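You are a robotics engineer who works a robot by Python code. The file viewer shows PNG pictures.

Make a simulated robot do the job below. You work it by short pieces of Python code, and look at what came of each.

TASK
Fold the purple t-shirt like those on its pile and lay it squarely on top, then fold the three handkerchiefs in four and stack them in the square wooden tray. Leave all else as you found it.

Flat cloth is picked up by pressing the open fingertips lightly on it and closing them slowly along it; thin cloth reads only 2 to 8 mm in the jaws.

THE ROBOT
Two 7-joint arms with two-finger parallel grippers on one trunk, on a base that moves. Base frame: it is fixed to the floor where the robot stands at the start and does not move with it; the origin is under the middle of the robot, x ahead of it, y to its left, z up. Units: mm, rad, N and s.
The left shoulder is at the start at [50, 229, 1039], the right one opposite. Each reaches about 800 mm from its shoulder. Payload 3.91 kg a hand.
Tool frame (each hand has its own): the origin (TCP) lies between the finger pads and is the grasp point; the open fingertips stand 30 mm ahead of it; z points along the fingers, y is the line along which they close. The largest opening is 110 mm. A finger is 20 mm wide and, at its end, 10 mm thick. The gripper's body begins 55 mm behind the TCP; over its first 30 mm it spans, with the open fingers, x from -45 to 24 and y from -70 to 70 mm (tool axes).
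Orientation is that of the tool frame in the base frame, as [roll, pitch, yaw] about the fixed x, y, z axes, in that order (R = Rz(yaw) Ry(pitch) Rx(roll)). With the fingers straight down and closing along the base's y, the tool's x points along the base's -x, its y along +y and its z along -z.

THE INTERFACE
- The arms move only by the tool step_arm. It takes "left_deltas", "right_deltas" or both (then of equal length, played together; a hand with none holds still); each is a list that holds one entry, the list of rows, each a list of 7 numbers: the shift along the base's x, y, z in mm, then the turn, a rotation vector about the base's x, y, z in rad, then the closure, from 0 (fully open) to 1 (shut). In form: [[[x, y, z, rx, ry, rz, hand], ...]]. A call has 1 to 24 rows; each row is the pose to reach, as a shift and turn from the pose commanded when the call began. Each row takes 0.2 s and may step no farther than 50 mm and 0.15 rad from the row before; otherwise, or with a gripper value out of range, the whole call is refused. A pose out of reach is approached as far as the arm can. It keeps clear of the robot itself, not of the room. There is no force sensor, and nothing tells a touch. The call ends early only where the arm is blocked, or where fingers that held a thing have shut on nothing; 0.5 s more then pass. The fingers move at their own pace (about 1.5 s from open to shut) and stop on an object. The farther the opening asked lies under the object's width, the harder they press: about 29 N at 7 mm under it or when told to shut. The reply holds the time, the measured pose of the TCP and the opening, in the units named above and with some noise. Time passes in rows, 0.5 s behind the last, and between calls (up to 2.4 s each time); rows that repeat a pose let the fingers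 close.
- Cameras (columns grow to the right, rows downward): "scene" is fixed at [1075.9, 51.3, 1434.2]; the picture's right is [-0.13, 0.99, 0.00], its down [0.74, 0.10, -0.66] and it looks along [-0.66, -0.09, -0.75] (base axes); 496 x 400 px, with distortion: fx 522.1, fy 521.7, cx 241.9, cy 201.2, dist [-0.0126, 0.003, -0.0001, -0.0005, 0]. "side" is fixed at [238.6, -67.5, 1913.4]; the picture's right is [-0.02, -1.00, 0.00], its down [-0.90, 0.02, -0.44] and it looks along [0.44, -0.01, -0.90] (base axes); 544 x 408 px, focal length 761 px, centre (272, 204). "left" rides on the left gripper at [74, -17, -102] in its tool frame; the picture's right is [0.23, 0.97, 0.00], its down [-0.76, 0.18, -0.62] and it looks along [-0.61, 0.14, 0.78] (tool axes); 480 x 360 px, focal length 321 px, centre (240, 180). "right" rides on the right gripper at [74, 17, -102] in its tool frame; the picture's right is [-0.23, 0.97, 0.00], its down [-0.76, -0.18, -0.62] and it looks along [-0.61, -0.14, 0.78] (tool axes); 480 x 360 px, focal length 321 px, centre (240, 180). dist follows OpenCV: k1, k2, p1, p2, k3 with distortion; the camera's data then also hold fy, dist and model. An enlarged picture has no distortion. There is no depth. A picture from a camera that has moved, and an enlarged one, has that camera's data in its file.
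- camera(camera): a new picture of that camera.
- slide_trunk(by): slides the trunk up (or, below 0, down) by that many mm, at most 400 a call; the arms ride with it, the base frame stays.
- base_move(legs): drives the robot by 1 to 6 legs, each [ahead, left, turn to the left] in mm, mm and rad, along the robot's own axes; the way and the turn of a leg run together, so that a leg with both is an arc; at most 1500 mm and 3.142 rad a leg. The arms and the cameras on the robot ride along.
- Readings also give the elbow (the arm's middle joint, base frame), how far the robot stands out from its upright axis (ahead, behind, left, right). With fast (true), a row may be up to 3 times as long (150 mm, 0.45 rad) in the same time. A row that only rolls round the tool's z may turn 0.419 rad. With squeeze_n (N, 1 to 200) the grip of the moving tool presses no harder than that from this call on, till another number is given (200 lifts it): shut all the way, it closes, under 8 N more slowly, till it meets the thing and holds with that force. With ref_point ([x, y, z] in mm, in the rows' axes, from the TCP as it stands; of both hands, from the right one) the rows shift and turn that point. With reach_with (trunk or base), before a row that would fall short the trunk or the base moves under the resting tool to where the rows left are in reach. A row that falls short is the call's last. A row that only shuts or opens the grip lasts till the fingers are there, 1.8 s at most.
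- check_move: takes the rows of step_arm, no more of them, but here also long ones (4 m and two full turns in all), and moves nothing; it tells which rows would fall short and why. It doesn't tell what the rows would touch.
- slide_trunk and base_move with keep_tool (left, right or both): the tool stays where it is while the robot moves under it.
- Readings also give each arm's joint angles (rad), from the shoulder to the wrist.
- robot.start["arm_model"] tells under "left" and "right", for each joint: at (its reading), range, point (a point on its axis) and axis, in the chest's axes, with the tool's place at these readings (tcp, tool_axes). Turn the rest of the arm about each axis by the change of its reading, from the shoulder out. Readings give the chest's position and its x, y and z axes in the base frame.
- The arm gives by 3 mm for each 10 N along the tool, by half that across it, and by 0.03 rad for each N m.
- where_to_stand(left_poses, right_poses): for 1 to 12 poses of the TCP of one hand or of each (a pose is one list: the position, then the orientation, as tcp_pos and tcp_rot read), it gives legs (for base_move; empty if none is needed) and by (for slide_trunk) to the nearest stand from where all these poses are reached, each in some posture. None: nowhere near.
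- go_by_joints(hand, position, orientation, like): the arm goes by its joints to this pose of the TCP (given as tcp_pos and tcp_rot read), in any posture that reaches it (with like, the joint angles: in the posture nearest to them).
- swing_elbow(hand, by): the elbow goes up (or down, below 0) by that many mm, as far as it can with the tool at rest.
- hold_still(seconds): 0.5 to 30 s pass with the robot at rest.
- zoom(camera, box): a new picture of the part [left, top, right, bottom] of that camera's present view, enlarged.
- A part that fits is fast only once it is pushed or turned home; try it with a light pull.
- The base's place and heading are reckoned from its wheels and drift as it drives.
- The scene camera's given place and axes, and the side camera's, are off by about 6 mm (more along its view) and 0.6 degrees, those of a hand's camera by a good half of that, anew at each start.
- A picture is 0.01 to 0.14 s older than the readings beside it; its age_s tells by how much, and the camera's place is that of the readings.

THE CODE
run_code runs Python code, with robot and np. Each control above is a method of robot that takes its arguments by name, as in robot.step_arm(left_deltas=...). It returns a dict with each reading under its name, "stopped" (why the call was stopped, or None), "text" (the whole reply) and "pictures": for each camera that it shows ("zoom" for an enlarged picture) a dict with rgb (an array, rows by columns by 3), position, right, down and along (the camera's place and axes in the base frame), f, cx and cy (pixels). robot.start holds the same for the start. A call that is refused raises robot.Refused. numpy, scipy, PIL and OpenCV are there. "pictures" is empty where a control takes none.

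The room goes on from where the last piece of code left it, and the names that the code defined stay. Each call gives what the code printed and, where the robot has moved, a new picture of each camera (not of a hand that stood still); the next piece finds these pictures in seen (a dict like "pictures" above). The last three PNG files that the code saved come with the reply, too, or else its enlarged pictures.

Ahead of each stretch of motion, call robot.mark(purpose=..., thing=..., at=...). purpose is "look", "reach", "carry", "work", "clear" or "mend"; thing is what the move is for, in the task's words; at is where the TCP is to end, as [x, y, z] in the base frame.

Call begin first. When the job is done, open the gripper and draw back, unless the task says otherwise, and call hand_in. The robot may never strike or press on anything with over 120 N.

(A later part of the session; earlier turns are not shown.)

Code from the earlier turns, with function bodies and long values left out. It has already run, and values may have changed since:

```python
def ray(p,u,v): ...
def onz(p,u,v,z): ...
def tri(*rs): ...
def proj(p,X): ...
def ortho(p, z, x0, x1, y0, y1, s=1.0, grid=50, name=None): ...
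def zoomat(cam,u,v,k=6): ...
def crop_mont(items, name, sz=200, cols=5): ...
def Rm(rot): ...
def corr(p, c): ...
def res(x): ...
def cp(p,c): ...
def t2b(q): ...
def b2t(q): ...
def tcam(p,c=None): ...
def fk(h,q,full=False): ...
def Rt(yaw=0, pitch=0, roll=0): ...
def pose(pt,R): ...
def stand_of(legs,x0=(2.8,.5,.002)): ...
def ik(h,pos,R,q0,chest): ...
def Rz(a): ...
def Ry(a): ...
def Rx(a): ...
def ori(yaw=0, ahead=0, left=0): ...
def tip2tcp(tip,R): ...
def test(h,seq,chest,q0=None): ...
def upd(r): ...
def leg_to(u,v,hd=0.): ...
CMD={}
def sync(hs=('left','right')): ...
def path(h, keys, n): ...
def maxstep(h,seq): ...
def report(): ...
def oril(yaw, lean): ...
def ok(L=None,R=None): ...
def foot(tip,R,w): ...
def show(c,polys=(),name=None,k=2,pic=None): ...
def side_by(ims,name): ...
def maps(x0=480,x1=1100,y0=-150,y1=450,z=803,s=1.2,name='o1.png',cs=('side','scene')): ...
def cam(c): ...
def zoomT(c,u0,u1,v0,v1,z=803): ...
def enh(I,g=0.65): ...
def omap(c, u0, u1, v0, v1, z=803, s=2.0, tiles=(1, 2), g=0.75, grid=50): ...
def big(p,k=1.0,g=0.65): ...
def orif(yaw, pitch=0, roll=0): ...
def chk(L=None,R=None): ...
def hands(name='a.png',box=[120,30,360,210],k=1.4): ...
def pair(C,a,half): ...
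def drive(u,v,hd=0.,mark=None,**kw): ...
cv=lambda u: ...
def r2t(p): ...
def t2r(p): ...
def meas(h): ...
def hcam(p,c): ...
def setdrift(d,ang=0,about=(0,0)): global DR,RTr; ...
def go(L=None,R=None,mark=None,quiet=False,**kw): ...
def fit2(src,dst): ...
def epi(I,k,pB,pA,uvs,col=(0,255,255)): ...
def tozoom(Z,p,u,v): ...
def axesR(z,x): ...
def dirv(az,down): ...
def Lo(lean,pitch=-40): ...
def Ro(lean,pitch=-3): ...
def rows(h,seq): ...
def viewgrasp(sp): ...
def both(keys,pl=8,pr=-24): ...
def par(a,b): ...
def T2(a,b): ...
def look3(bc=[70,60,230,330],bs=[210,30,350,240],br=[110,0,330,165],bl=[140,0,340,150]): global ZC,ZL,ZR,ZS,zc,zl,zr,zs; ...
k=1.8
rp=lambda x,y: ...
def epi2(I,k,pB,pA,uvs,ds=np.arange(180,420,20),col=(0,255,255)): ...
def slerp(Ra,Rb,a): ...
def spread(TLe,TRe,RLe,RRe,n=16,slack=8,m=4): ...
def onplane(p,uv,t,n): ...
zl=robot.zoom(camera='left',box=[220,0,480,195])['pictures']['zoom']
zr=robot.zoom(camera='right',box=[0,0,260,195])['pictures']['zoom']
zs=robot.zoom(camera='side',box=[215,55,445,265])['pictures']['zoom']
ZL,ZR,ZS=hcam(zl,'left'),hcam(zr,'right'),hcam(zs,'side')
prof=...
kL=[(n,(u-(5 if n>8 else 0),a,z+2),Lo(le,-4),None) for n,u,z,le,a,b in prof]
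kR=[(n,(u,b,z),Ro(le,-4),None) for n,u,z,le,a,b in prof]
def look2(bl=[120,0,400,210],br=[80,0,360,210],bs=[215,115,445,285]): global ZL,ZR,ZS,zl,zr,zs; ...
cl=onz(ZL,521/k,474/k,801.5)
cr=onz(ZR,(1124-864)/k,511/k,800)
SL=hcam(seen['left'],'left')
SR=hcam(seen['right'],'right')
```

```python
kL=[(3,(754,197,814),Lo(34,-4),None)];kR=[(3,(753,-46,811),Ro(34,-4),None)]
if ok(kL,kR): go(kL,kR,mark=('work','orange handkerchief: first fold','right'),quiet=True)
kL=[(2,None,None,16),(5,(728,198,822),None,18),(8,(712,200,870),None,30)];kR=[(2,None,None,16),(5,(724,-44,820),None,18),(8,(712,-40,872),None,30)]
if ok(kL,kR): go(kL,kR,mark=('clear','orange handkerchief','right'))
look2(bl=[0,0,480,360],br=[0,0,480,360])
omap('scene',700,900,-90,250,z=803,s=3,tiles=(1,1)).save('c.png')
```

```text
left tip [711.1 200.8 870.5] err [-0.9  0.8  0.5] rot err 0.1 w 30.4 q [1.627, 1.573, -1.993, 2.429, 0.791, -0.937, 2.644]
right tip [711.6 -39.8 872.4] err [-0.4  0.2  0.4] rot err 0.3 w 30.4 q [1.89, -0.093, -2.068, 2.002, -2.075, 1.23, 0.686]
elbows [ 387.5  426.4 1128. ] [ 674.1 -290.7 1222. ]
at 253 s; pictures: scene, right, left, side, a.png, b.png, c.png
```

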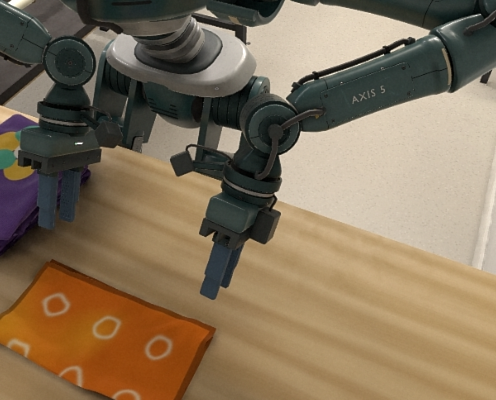

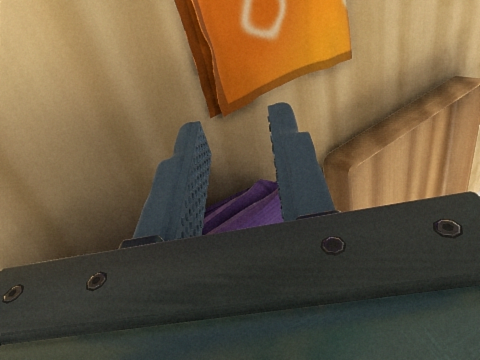

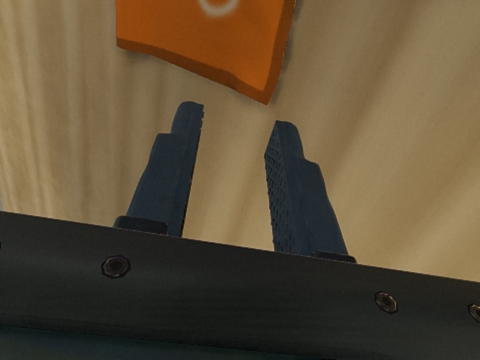

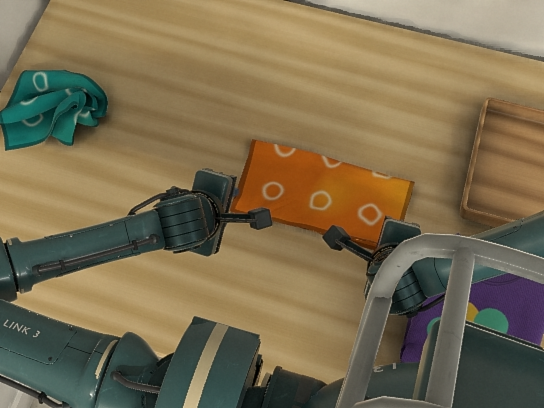

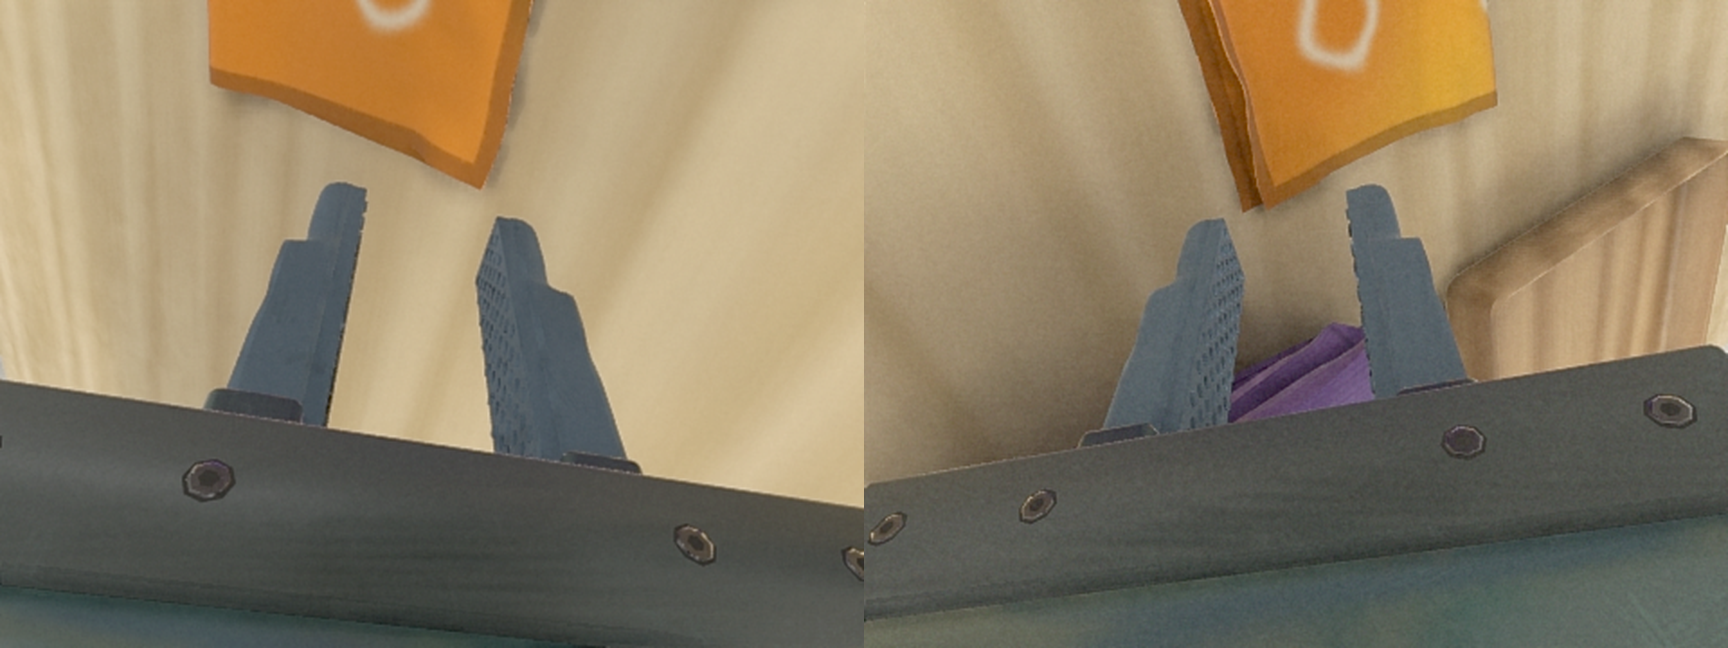

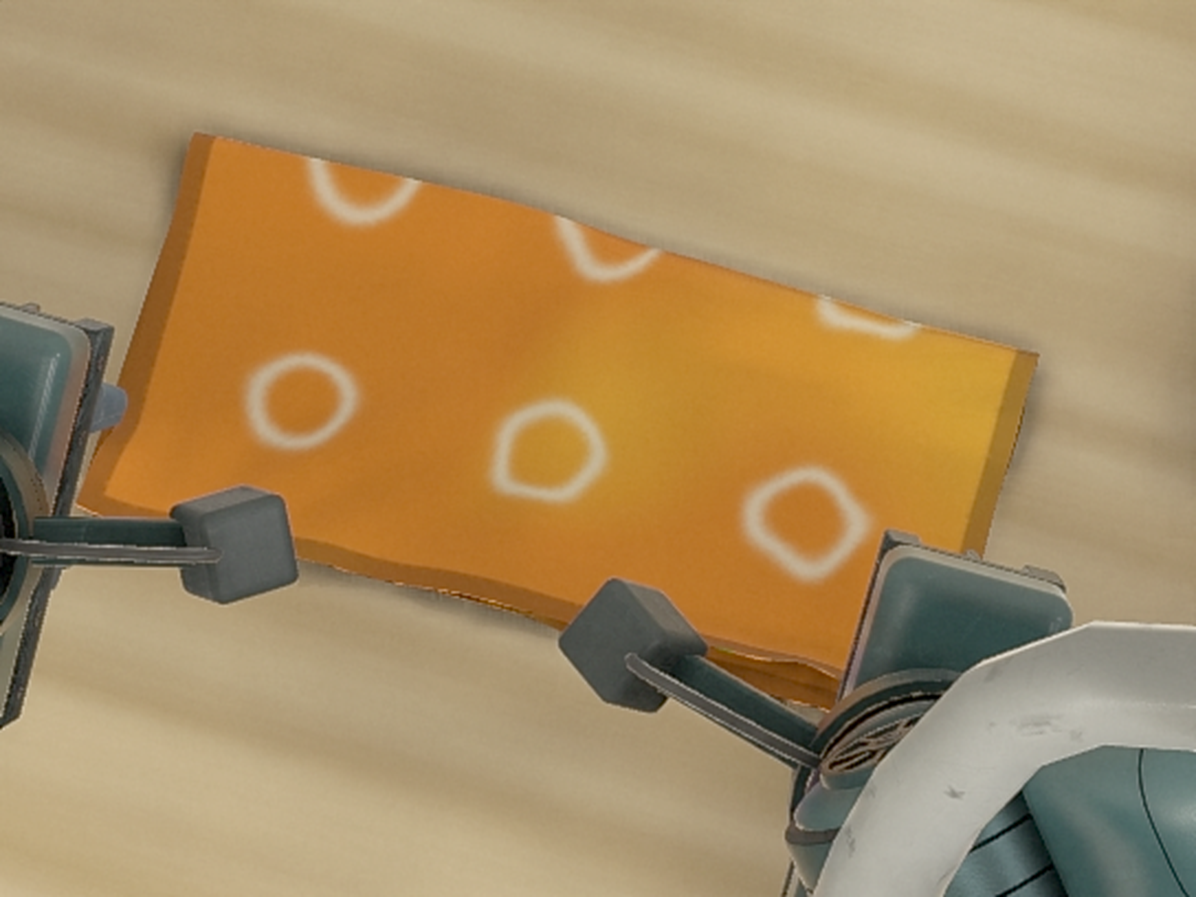

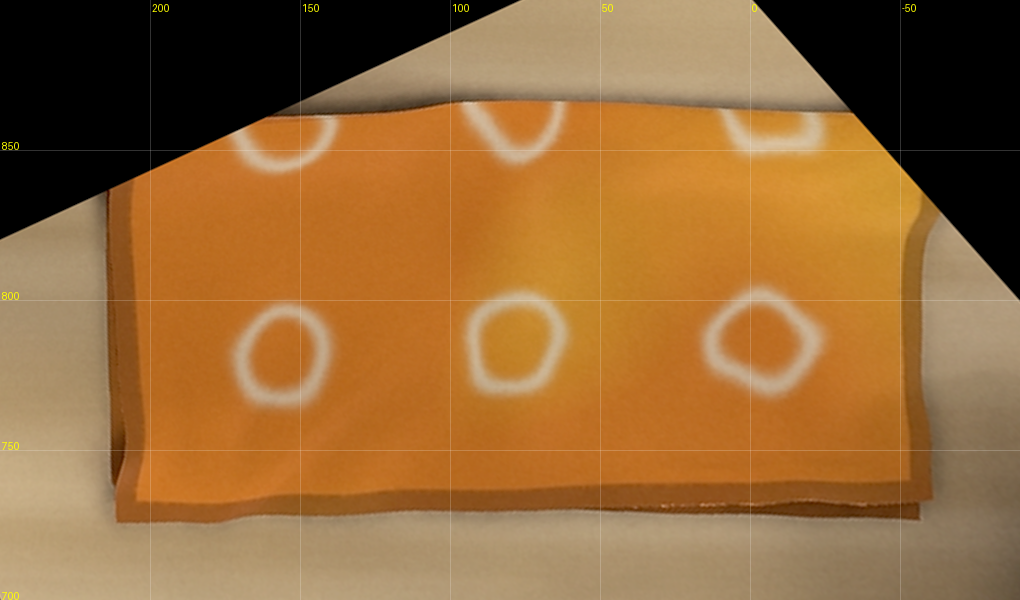

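```python
vm=77.5
# variant 1: right far, left near (yaw 0)
kL=[(14,(754,vm,850),orif(0,8),56),(17,(754,vm,800),None,None)];kR=[(14,(844,vm,850),orif(0,-24),56),(17,(844,vm,798),None,None)]
print('v1',ok(kL,kR))
kL=[(14,(754,vm,850),orif(0,18),56),(17,(754,vm,800),None,None)];kR=[(14,(844,vm,850),orif(0,-14,0),56),(17,(844,vm,798),None,None)]
print('v1b',ok(kL,kR))
print(robot.start['arm_model']['left']['range'],robot.start['arm_model']['right']['range'])
```

```text
NOT OK {'left': (np.float64(20.9), 0.115), 'right': (np.float64(22.8), 0.127)} right hand would fall short: row 10, 11, 12, 13, 14, 15, 16, 17 (row 10: joint 2 at its end (1 is at the shoulder); short by 4.0 mm and 0.035 rad; no clear posture reaches the last pose from here; it does with the base 200.0 mm ahead and 0.0 to the left; with reach_with the robot looks for a place from which the rows are in reach)
v1 False
NOT OK {'left': (np.float64(20.9), 0.113), 'right': (np.float64(22.7), 0.122)} right hand would fall short: row 11, 12, 13, 14, 15, 16, 17 (row 11: joint 2 at its end (1 is at the shoulder); short by 7.0 mm and 0.087 rad; no clear posture reaches the last pose from here; it does with the base 71.0 mm ahead and 71.0 to the left and the trunk moved by -150.0; with reach_with the robot looks for a place from which the rows are in reach)
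v1b False
[[-1.15192, 2.96706], [-0.40143, 2.56563], [-2.56563, 2.56563], [0.03491, 2.51327], [-2.86234, 2.86234], [-2.00713, 2.00713], [-3.00197, 3.00197]] [[-1.15192, 2.96706], [-0.40143, 2.56563], [-2.56563, 2.56563], [0.03491, 2.51327], [-2.86234, 2.86234], [-2.00713, 2.00713], [-3.00197, 3.00197]]
at 253 s; pictures: scene, side
```

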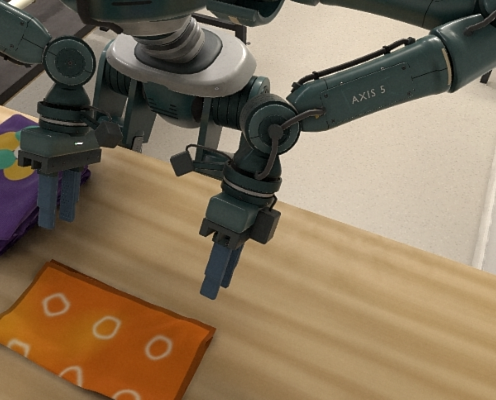

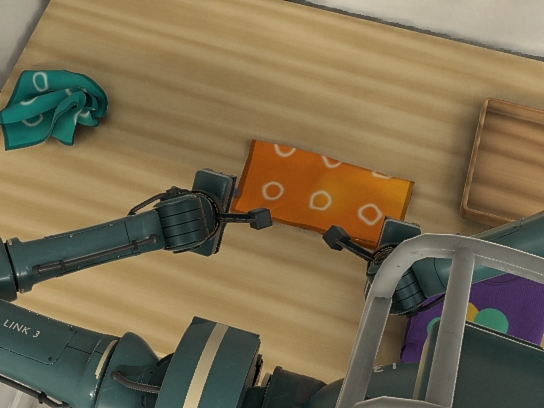

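```python
PL,PR=16,-16;uL,uR=843,754
kL=[(10,(745,205,905),orif(5,8),40),(21,(800,180,905),orif(-85,12),50),(32,(uL,vm+4,840),orif(-180,PL),56),(34,(uL,vm,818),None,None)]
kR=[(18,(715,-20,880),orif(-120,-20),40),(30,(uR-3,vm-8,845),orif(-180,PR),56),(34,(uR,vm,818),None,None)]
if ok(kL,kR):
    go(kL,kR,mark=('reach','orange handkerchief: midline for the second fold','right'))
    side_by([enh(show(c,foot(CMD[c][0]*[1,1,0]+[0,0,803],CMD[c][1],56),k=1.8,pic=cam(c)),.8) for c in('left','right')],'a.png')
```

```text
NOT OK {'left': (np.float64(15.3), 0.153), 'right': (np.float64(11.9), 0.087)} every row is in reach
at 253 s; pictures: scene, side
```

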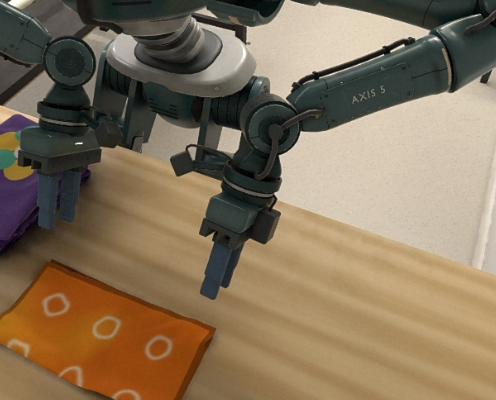

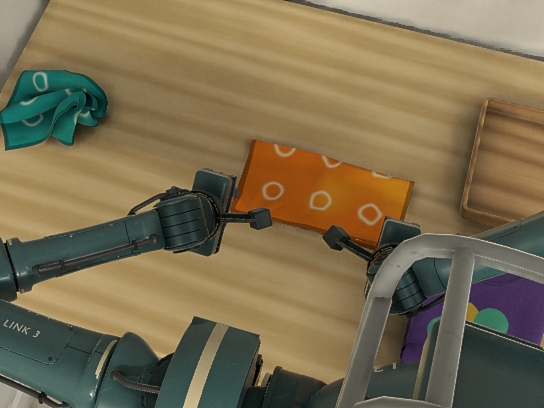

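```python
kL=[(11,(745,205,905),orif(5,8),40),(22,(800,180,905),orif(-85,12),50),(34,(uL,vm+4,840),orif(-180,PL),56),(36,(uL,vm,818),None,None)]
kR=[(20,(715,-20,880),orif(-120,-20),40),(32,(uR-3,vm-8,845),orif(-180,PR),56),(36,(uR,vm,818),None,None)]
if ok(kL,kR):
    go(kL,kR,mark=('reach','orange handkerchief: midline for the second fold','right'))
    side_by([enh(show(c,foot(CMD[c][0]*[1,1,0]+[0,0,803],CMD[c][1],56),k=1.8,pic=cam(c)),.8) for c in('left','right')],'a.png')
```

```text
left tip [842.4  78.1 818.3] err [-0.6  0.6  0.3] rot err 0.4 w 54.6 q [1.496, 0.438, -1.812, 1.091, 1.805, -1.529, -2.529]
right tip [753.9  77.4 817.9] err [-0.1 -0.1 -0.1] rot err 0.2 w 55.9 q [1.546, -0.375, -1.922, 1.147, -1.738, 1.25, 1.613]
elbows [ 659.8  234.  1109. ] [ 660.  -206.8 1122.3]
at 261 s; pictures: scene, right, left, side, a.png
```

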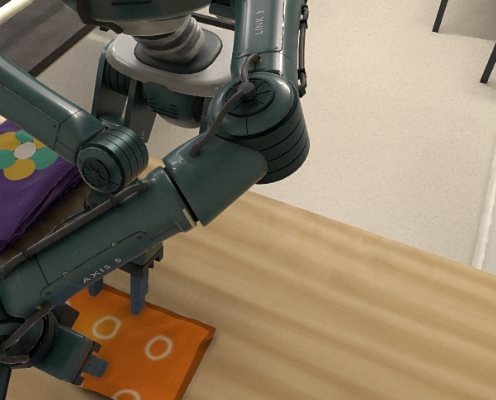

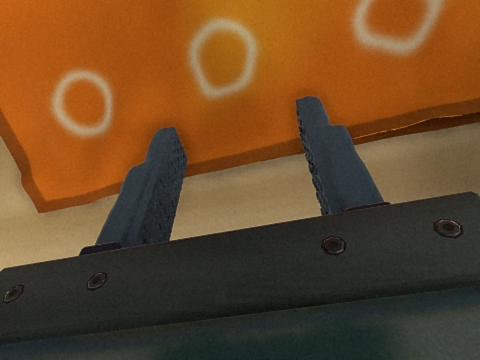

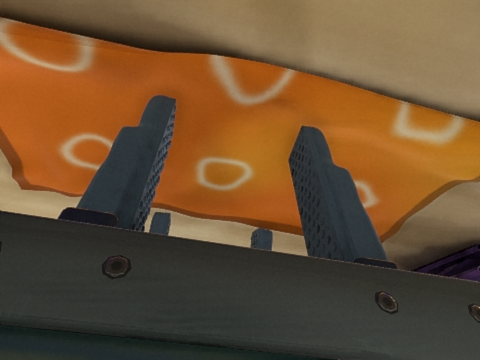

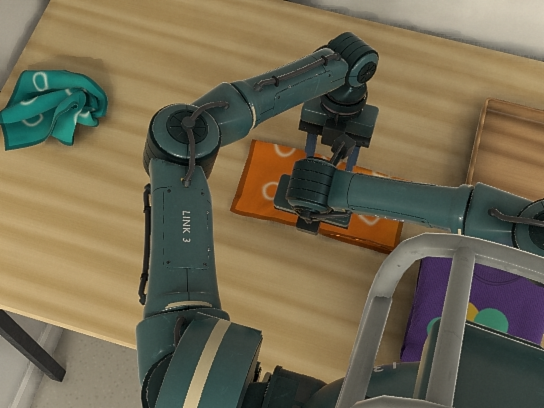

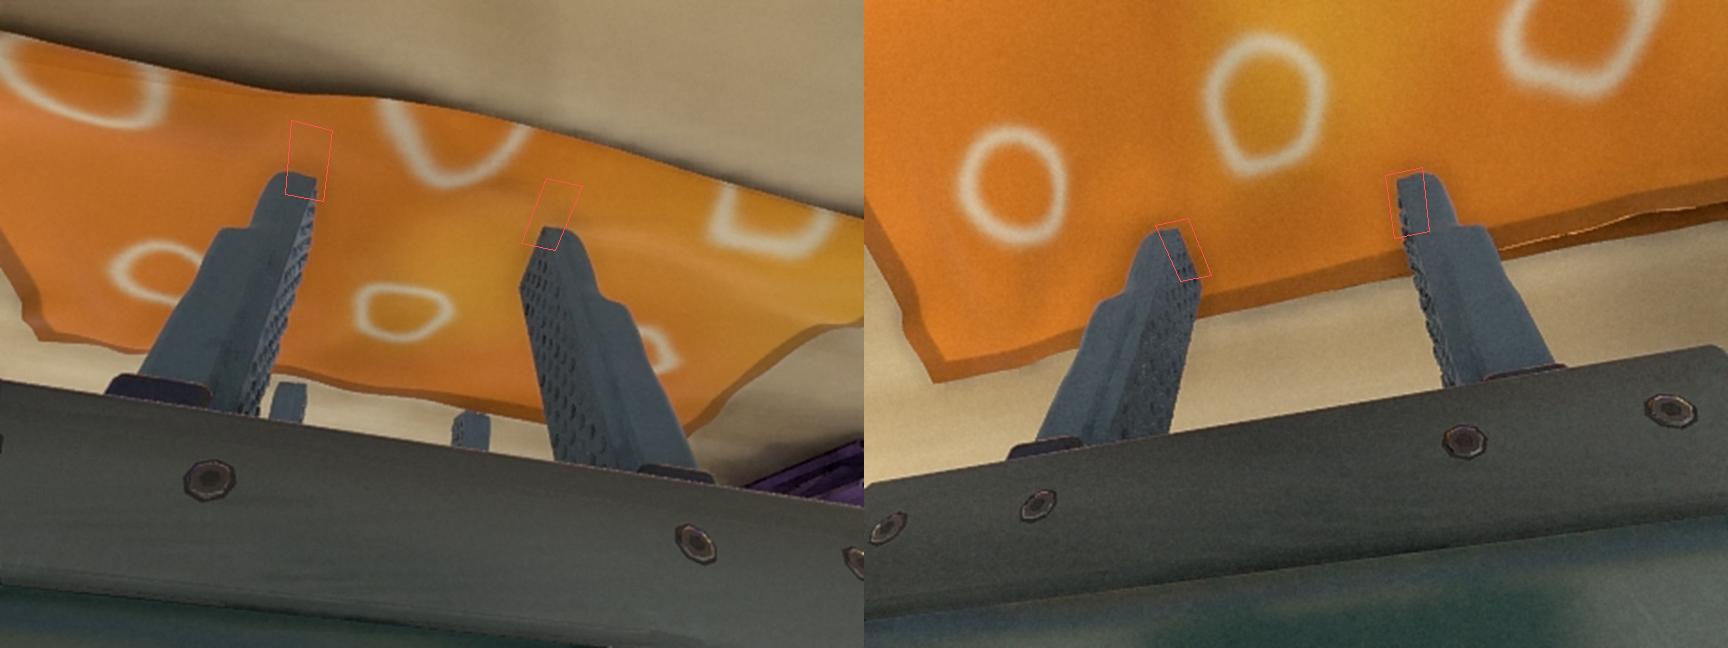

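```python
SL=hcam(seen['left'],'left');SR=hcam(seen['right'],'right')
a=onz(SR,(1265-864)/1.8,103/1.8,802);b=onz(SL,453/1.8,150/1.8,806);c=onz(SL,402/1.8,311/1.8,804);print(a,b,c,onz(SR,(934-864)/1.8,382/1.8,802),onz(SL,40/1.8,340/1.8,804))
vR_=a[1]-0.5;vL_=(b[1]+c[1])/2-0.5
zL,zR=802.0,799.5
kL=[(2,(uL,vL_,zL),None,56),(3,None,None,56),(8,None,None,14),(10,(uL,vL_,zL+2.5),None,0),(12,None,None,0)]
kR=[(2,(uR+1,vR_,zR),None,56),(3,None,None,56),(8,None,None,14),(10,(uR+1,vR_,zR+2.5),None,0),(12,None,None,0)]
if abs(vR_-vm)<5 and abs(vL_-vm)<5 and ok(kL,kR): go(kL,kR,mark=('work','orange handkerchief: pinch the midline','right'))
hands()
```

```text
[788.5  77.3 802. ] [859.2  76.1 806. ] [789.1  76.1 804. ] [727.7 208.5 802. ] [727.1 209.5 804. ]
left tip [842.3  75.6 805.4] err [-0.7 -0.   0.9] rot err 0.1 w 4.4 q [1.47, 0.431, -1.806, 1.082, 1.785, -1.506, -2.531]
right tip [755.5  77.  802.3] err [0.5 0.2 0.3] rot err 0.2 w 3.1 q [1.515, -0.379, -1.944, 1.127, -1.759, 1.223, 1.611]
elbows [ 660.5  232.1 1100.8] [ 658.5 -206.2 1112.1]
at 265 s; pictures: scene, right, left, side, a.png
```

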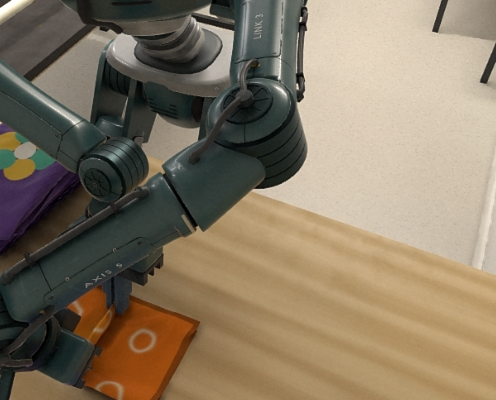

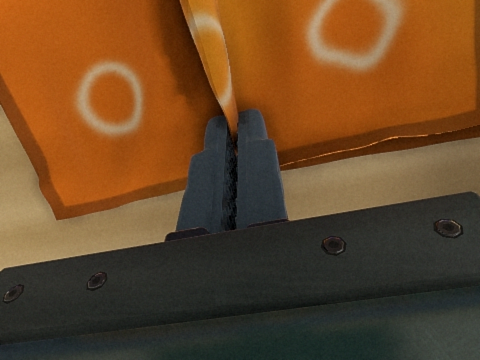

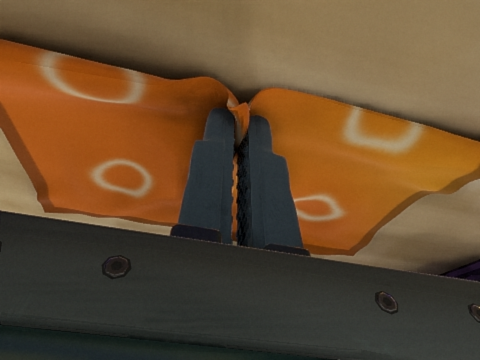

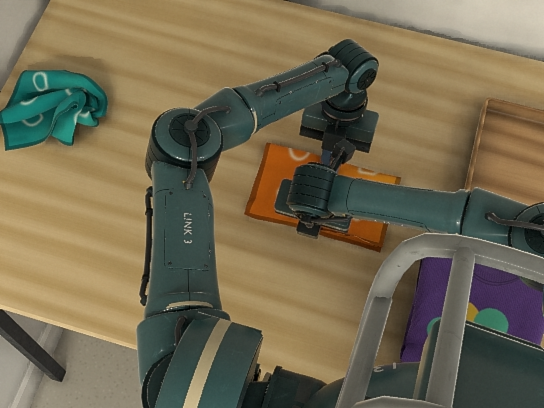

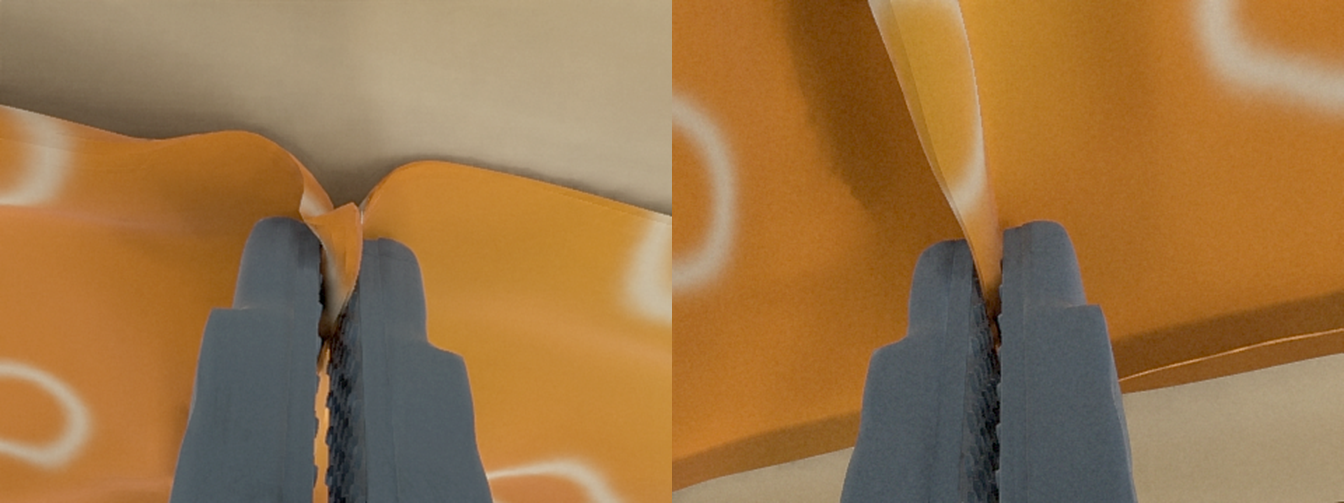

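```python
HALF=44.5
kL,kR=both([(4,(799,76,860),0,0),(8,(803,66,940),6,2),(12,(825,20,975),34,8)],pl=PL,pr=PR)
if ok(kL,kR): go(kL,kR,mark=('carry','orange handkerchief','right'))
```

```text
left tip [859.8  43.8 976.5] err [-2.1 -1.1  1.5] rot err 0.5 w 2.6 q [1.768, 0.541, -1.714, 1.292, 1.929, -1.541, -1.84]
right tip [789.4  -4.5 975.5] err [1.3 0.4 0.5] rot err 0.4 w 3.1 q [1.833, 0.059, -1.716, 1.623, -1.698, 1.274, 1.014]
elbows [ 642.9  263.  1186.9] [ 681. -336. 1213.]
at 268 s; pictures: scene, right, left, side
```

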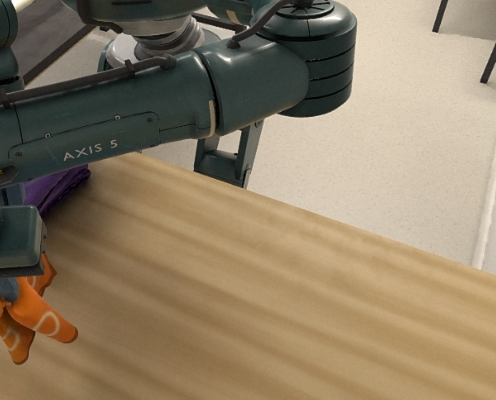

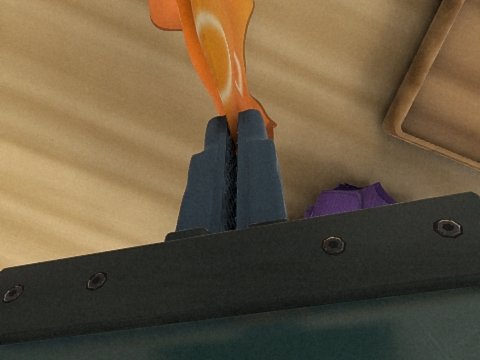

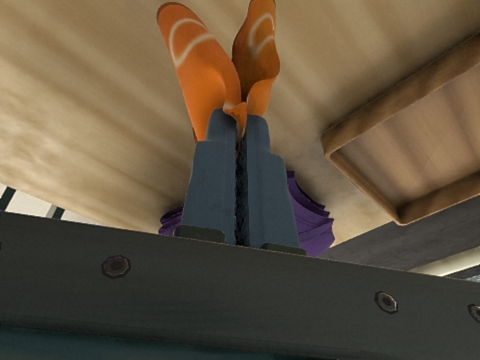

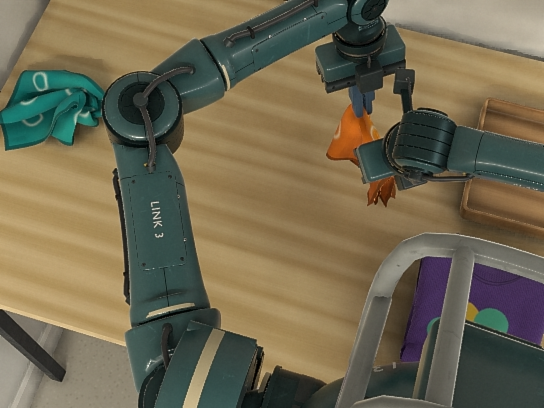

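```python
look3(bc=[0,230,130,380],bs=[300,80,430,220],br=[100,0,340,180],bl=[110,0,350,180])
```

```text
at 271 s; pictures: a.png, b.png
```

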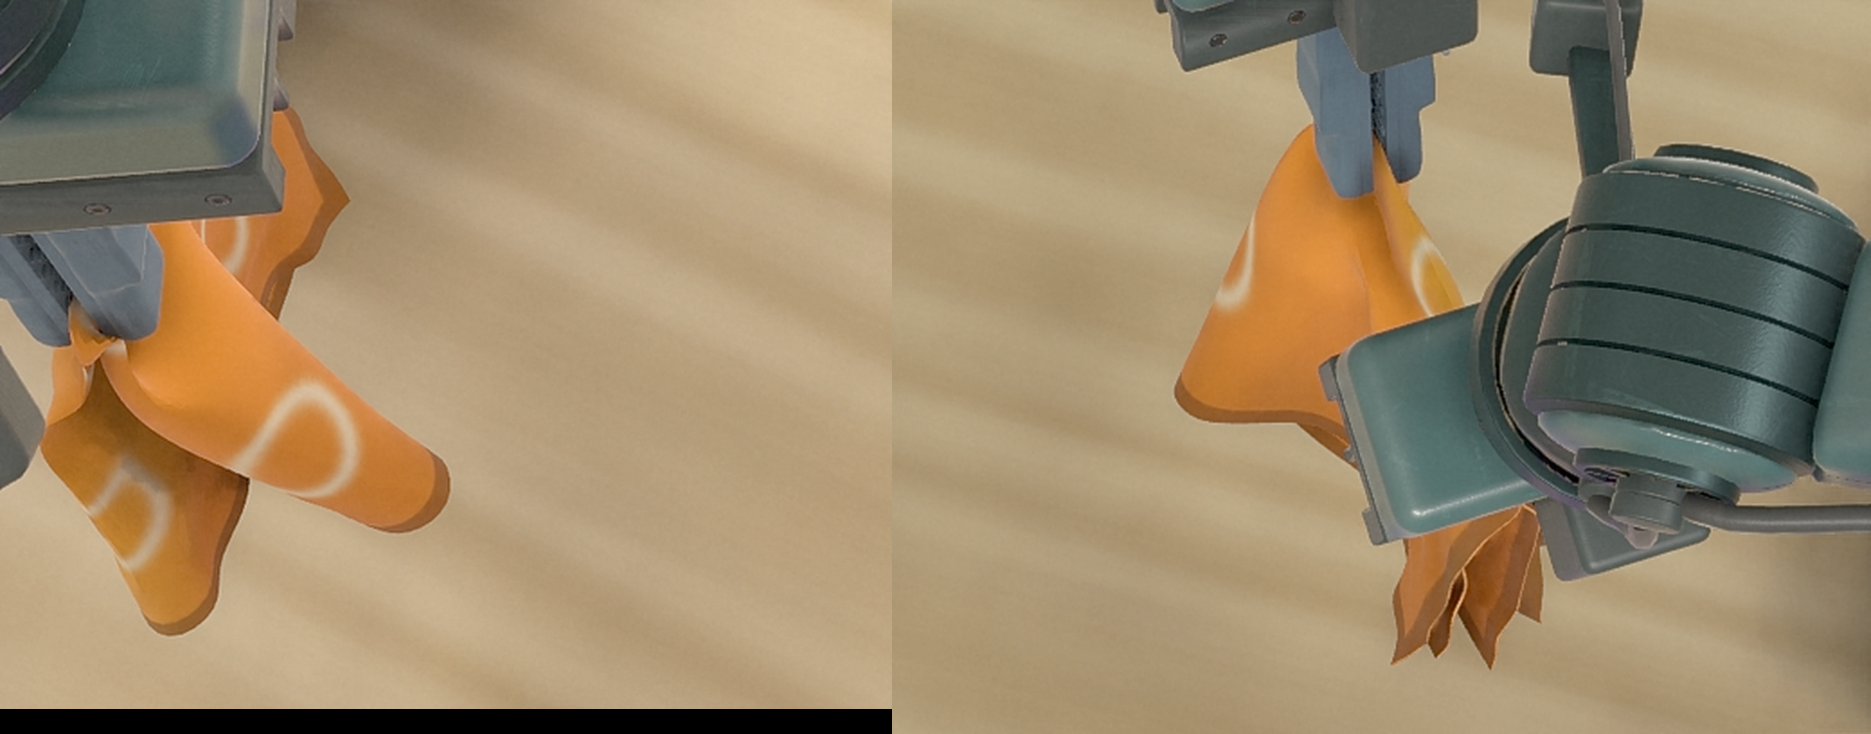

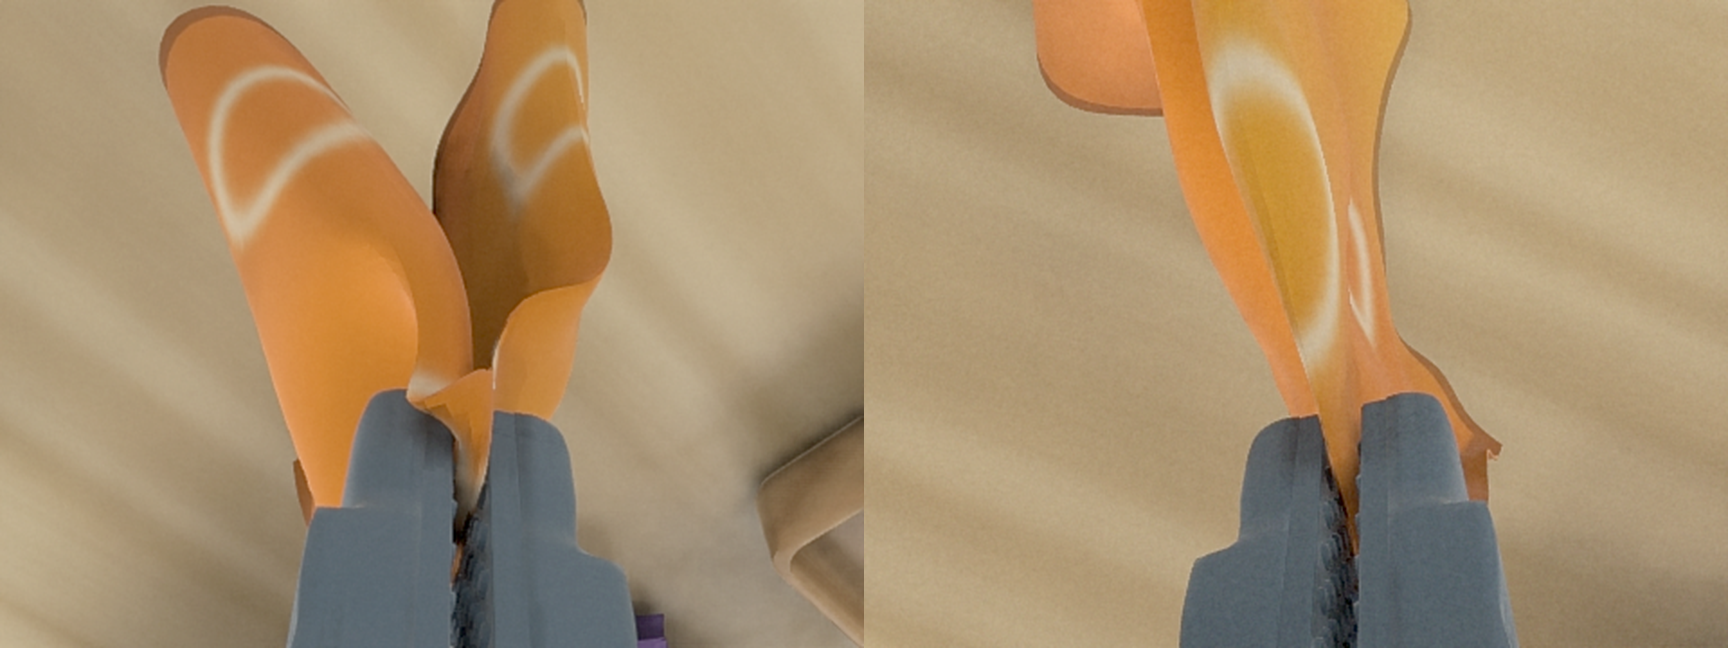

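```python
HALF=43.5;vc=-244
keys=[(5,(900,-95,985),62,22),(11,(1010,-222,978),86,38),(13,(1036,vc,962),90,40),(15,(1034,vc,935),90,40),(17,(1015,vc,915),90,38),(20,(965,vc,880),90,31),(23,(915,vc,845),90,24)]
kL,kR=both(keys,pl=PL,pr=PR)
if ok(kL,kR):
    go(kL,kR,mark=('carry','orange handkerchief into the tray','right'))
    look2(bl=[0,0,480,360],br=[0,0,480,360],bs=[440,80,544,240])
```

```text
left tip [ 914.4 -201.7  846.7] err [-0.6 -1.2  1.7] rot err 0.6 w 2.6 q [1.595, 0.019, -1.93, 1.185, 1.408, -0.824, -0.339]
right tip [ 914.9 -285.1  846.4] err [-0.1  2.4  1.4] rot err 0.6 w 3.1 q [1.609, 0.773, -1.915, 1.581, -1.676, 0.759, -0.752]
elbows [ 684.   108.  1131.1] [ 618.  -541.5 1132.2]
at 276 s; pictures: scene, right, left, side, a.png, b.png
```

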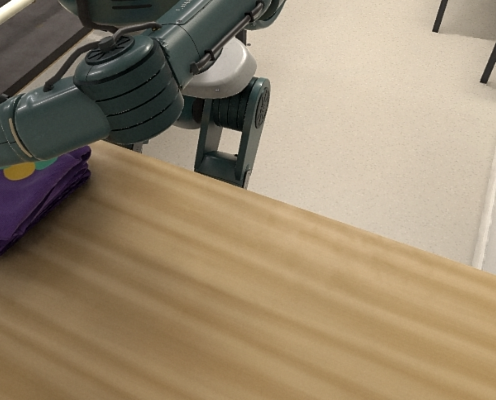

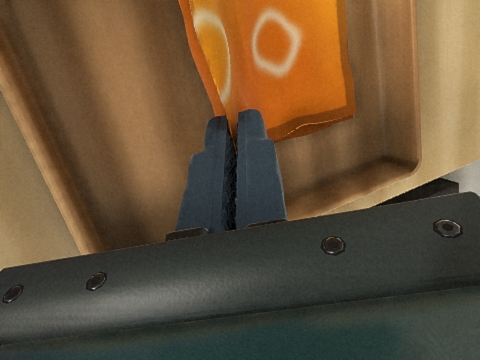

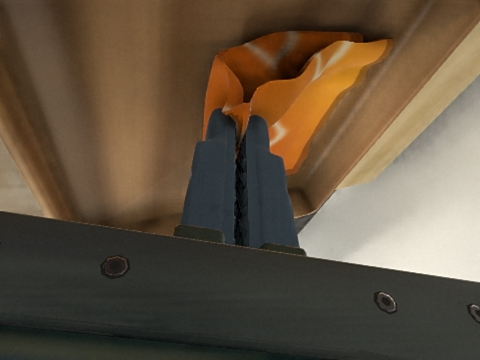

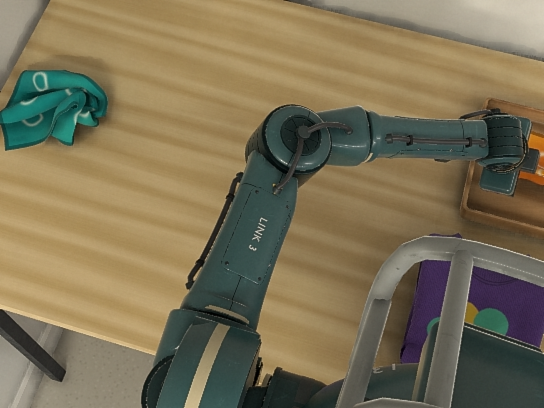

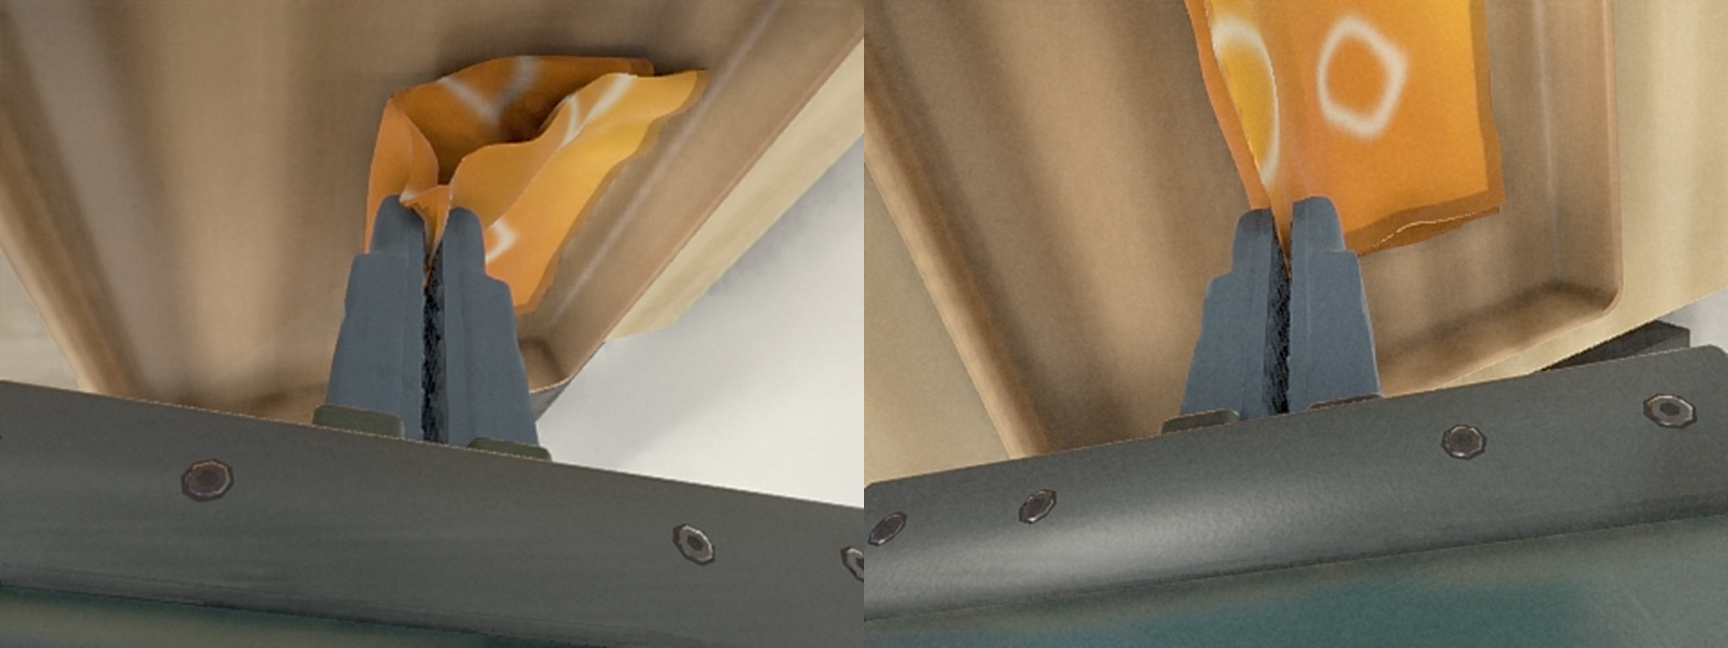

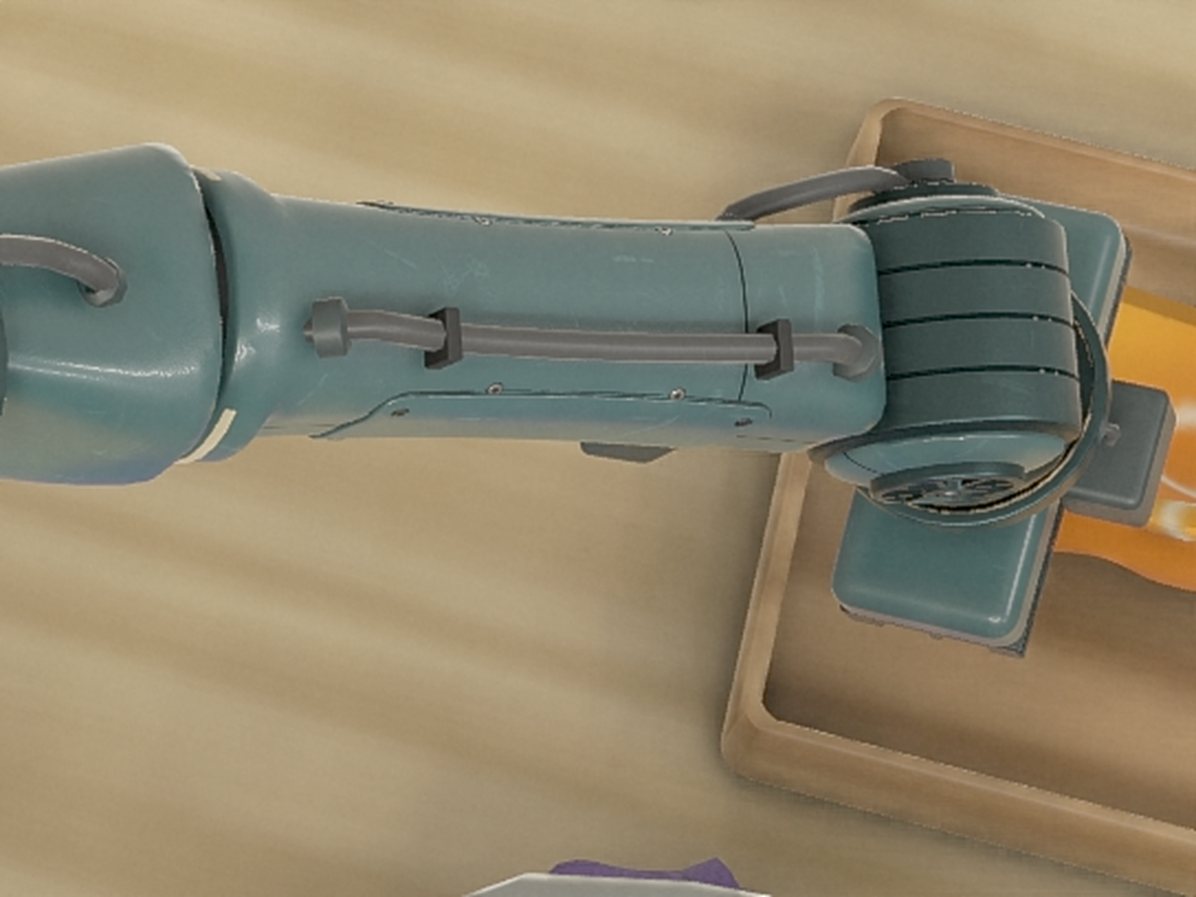

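```python
HALF=42.5
kL,kR=both([(3,(890,vc,821),90,20)],pl=PL,pr=PR)
if ok(kL,kR): go(kL,kR,mark=('carry','orange handkerchief into the tray','right'),quiet=True)
kL,kR=both([(2,(890,vc,821),90,20),(5,(868,vc,829),90,20),(8,(858,vc,875),90,18),(10,(856,vc,915),90,14)],pl=PL,pr=PR)
kL=[(n,t,R,w) for (n,t,R,_),w in zip(kL,(16,18,22,30))];kR=[(n,t,R,w) for (n,t,R,_),w in zip(kR,(16,18,22,30))]
if ok(kL,kR):
    go(kL,kR,mark=('clear','orange handkerchief','right'))
    look2(bl=[0,0,480,360],br=[0,0,480,360],bs=[440,80,544,240])
```

```text
left tip [ 855.3 -201.3  915.9] err [-0.7  0.2  0.9] rot err 0.2 w 29.6 q [1.702, 0.093, -1.796, 1.351, 1.604, -1.049, -0.344]
right tip [ 855.7 -286.2  915.2] err [-0.3  0.3  0.2] rot err 0.2 w 30.4 q [1.738, 0.86, -1.84, 1.737, -1.484, 1.045, -0.735]
elbows [ 682.1  129.7 1170. ] [ 598.2 -561.  1165.2]
at 284 s; pictures: scene, right, left, side, a.png, b.png
```

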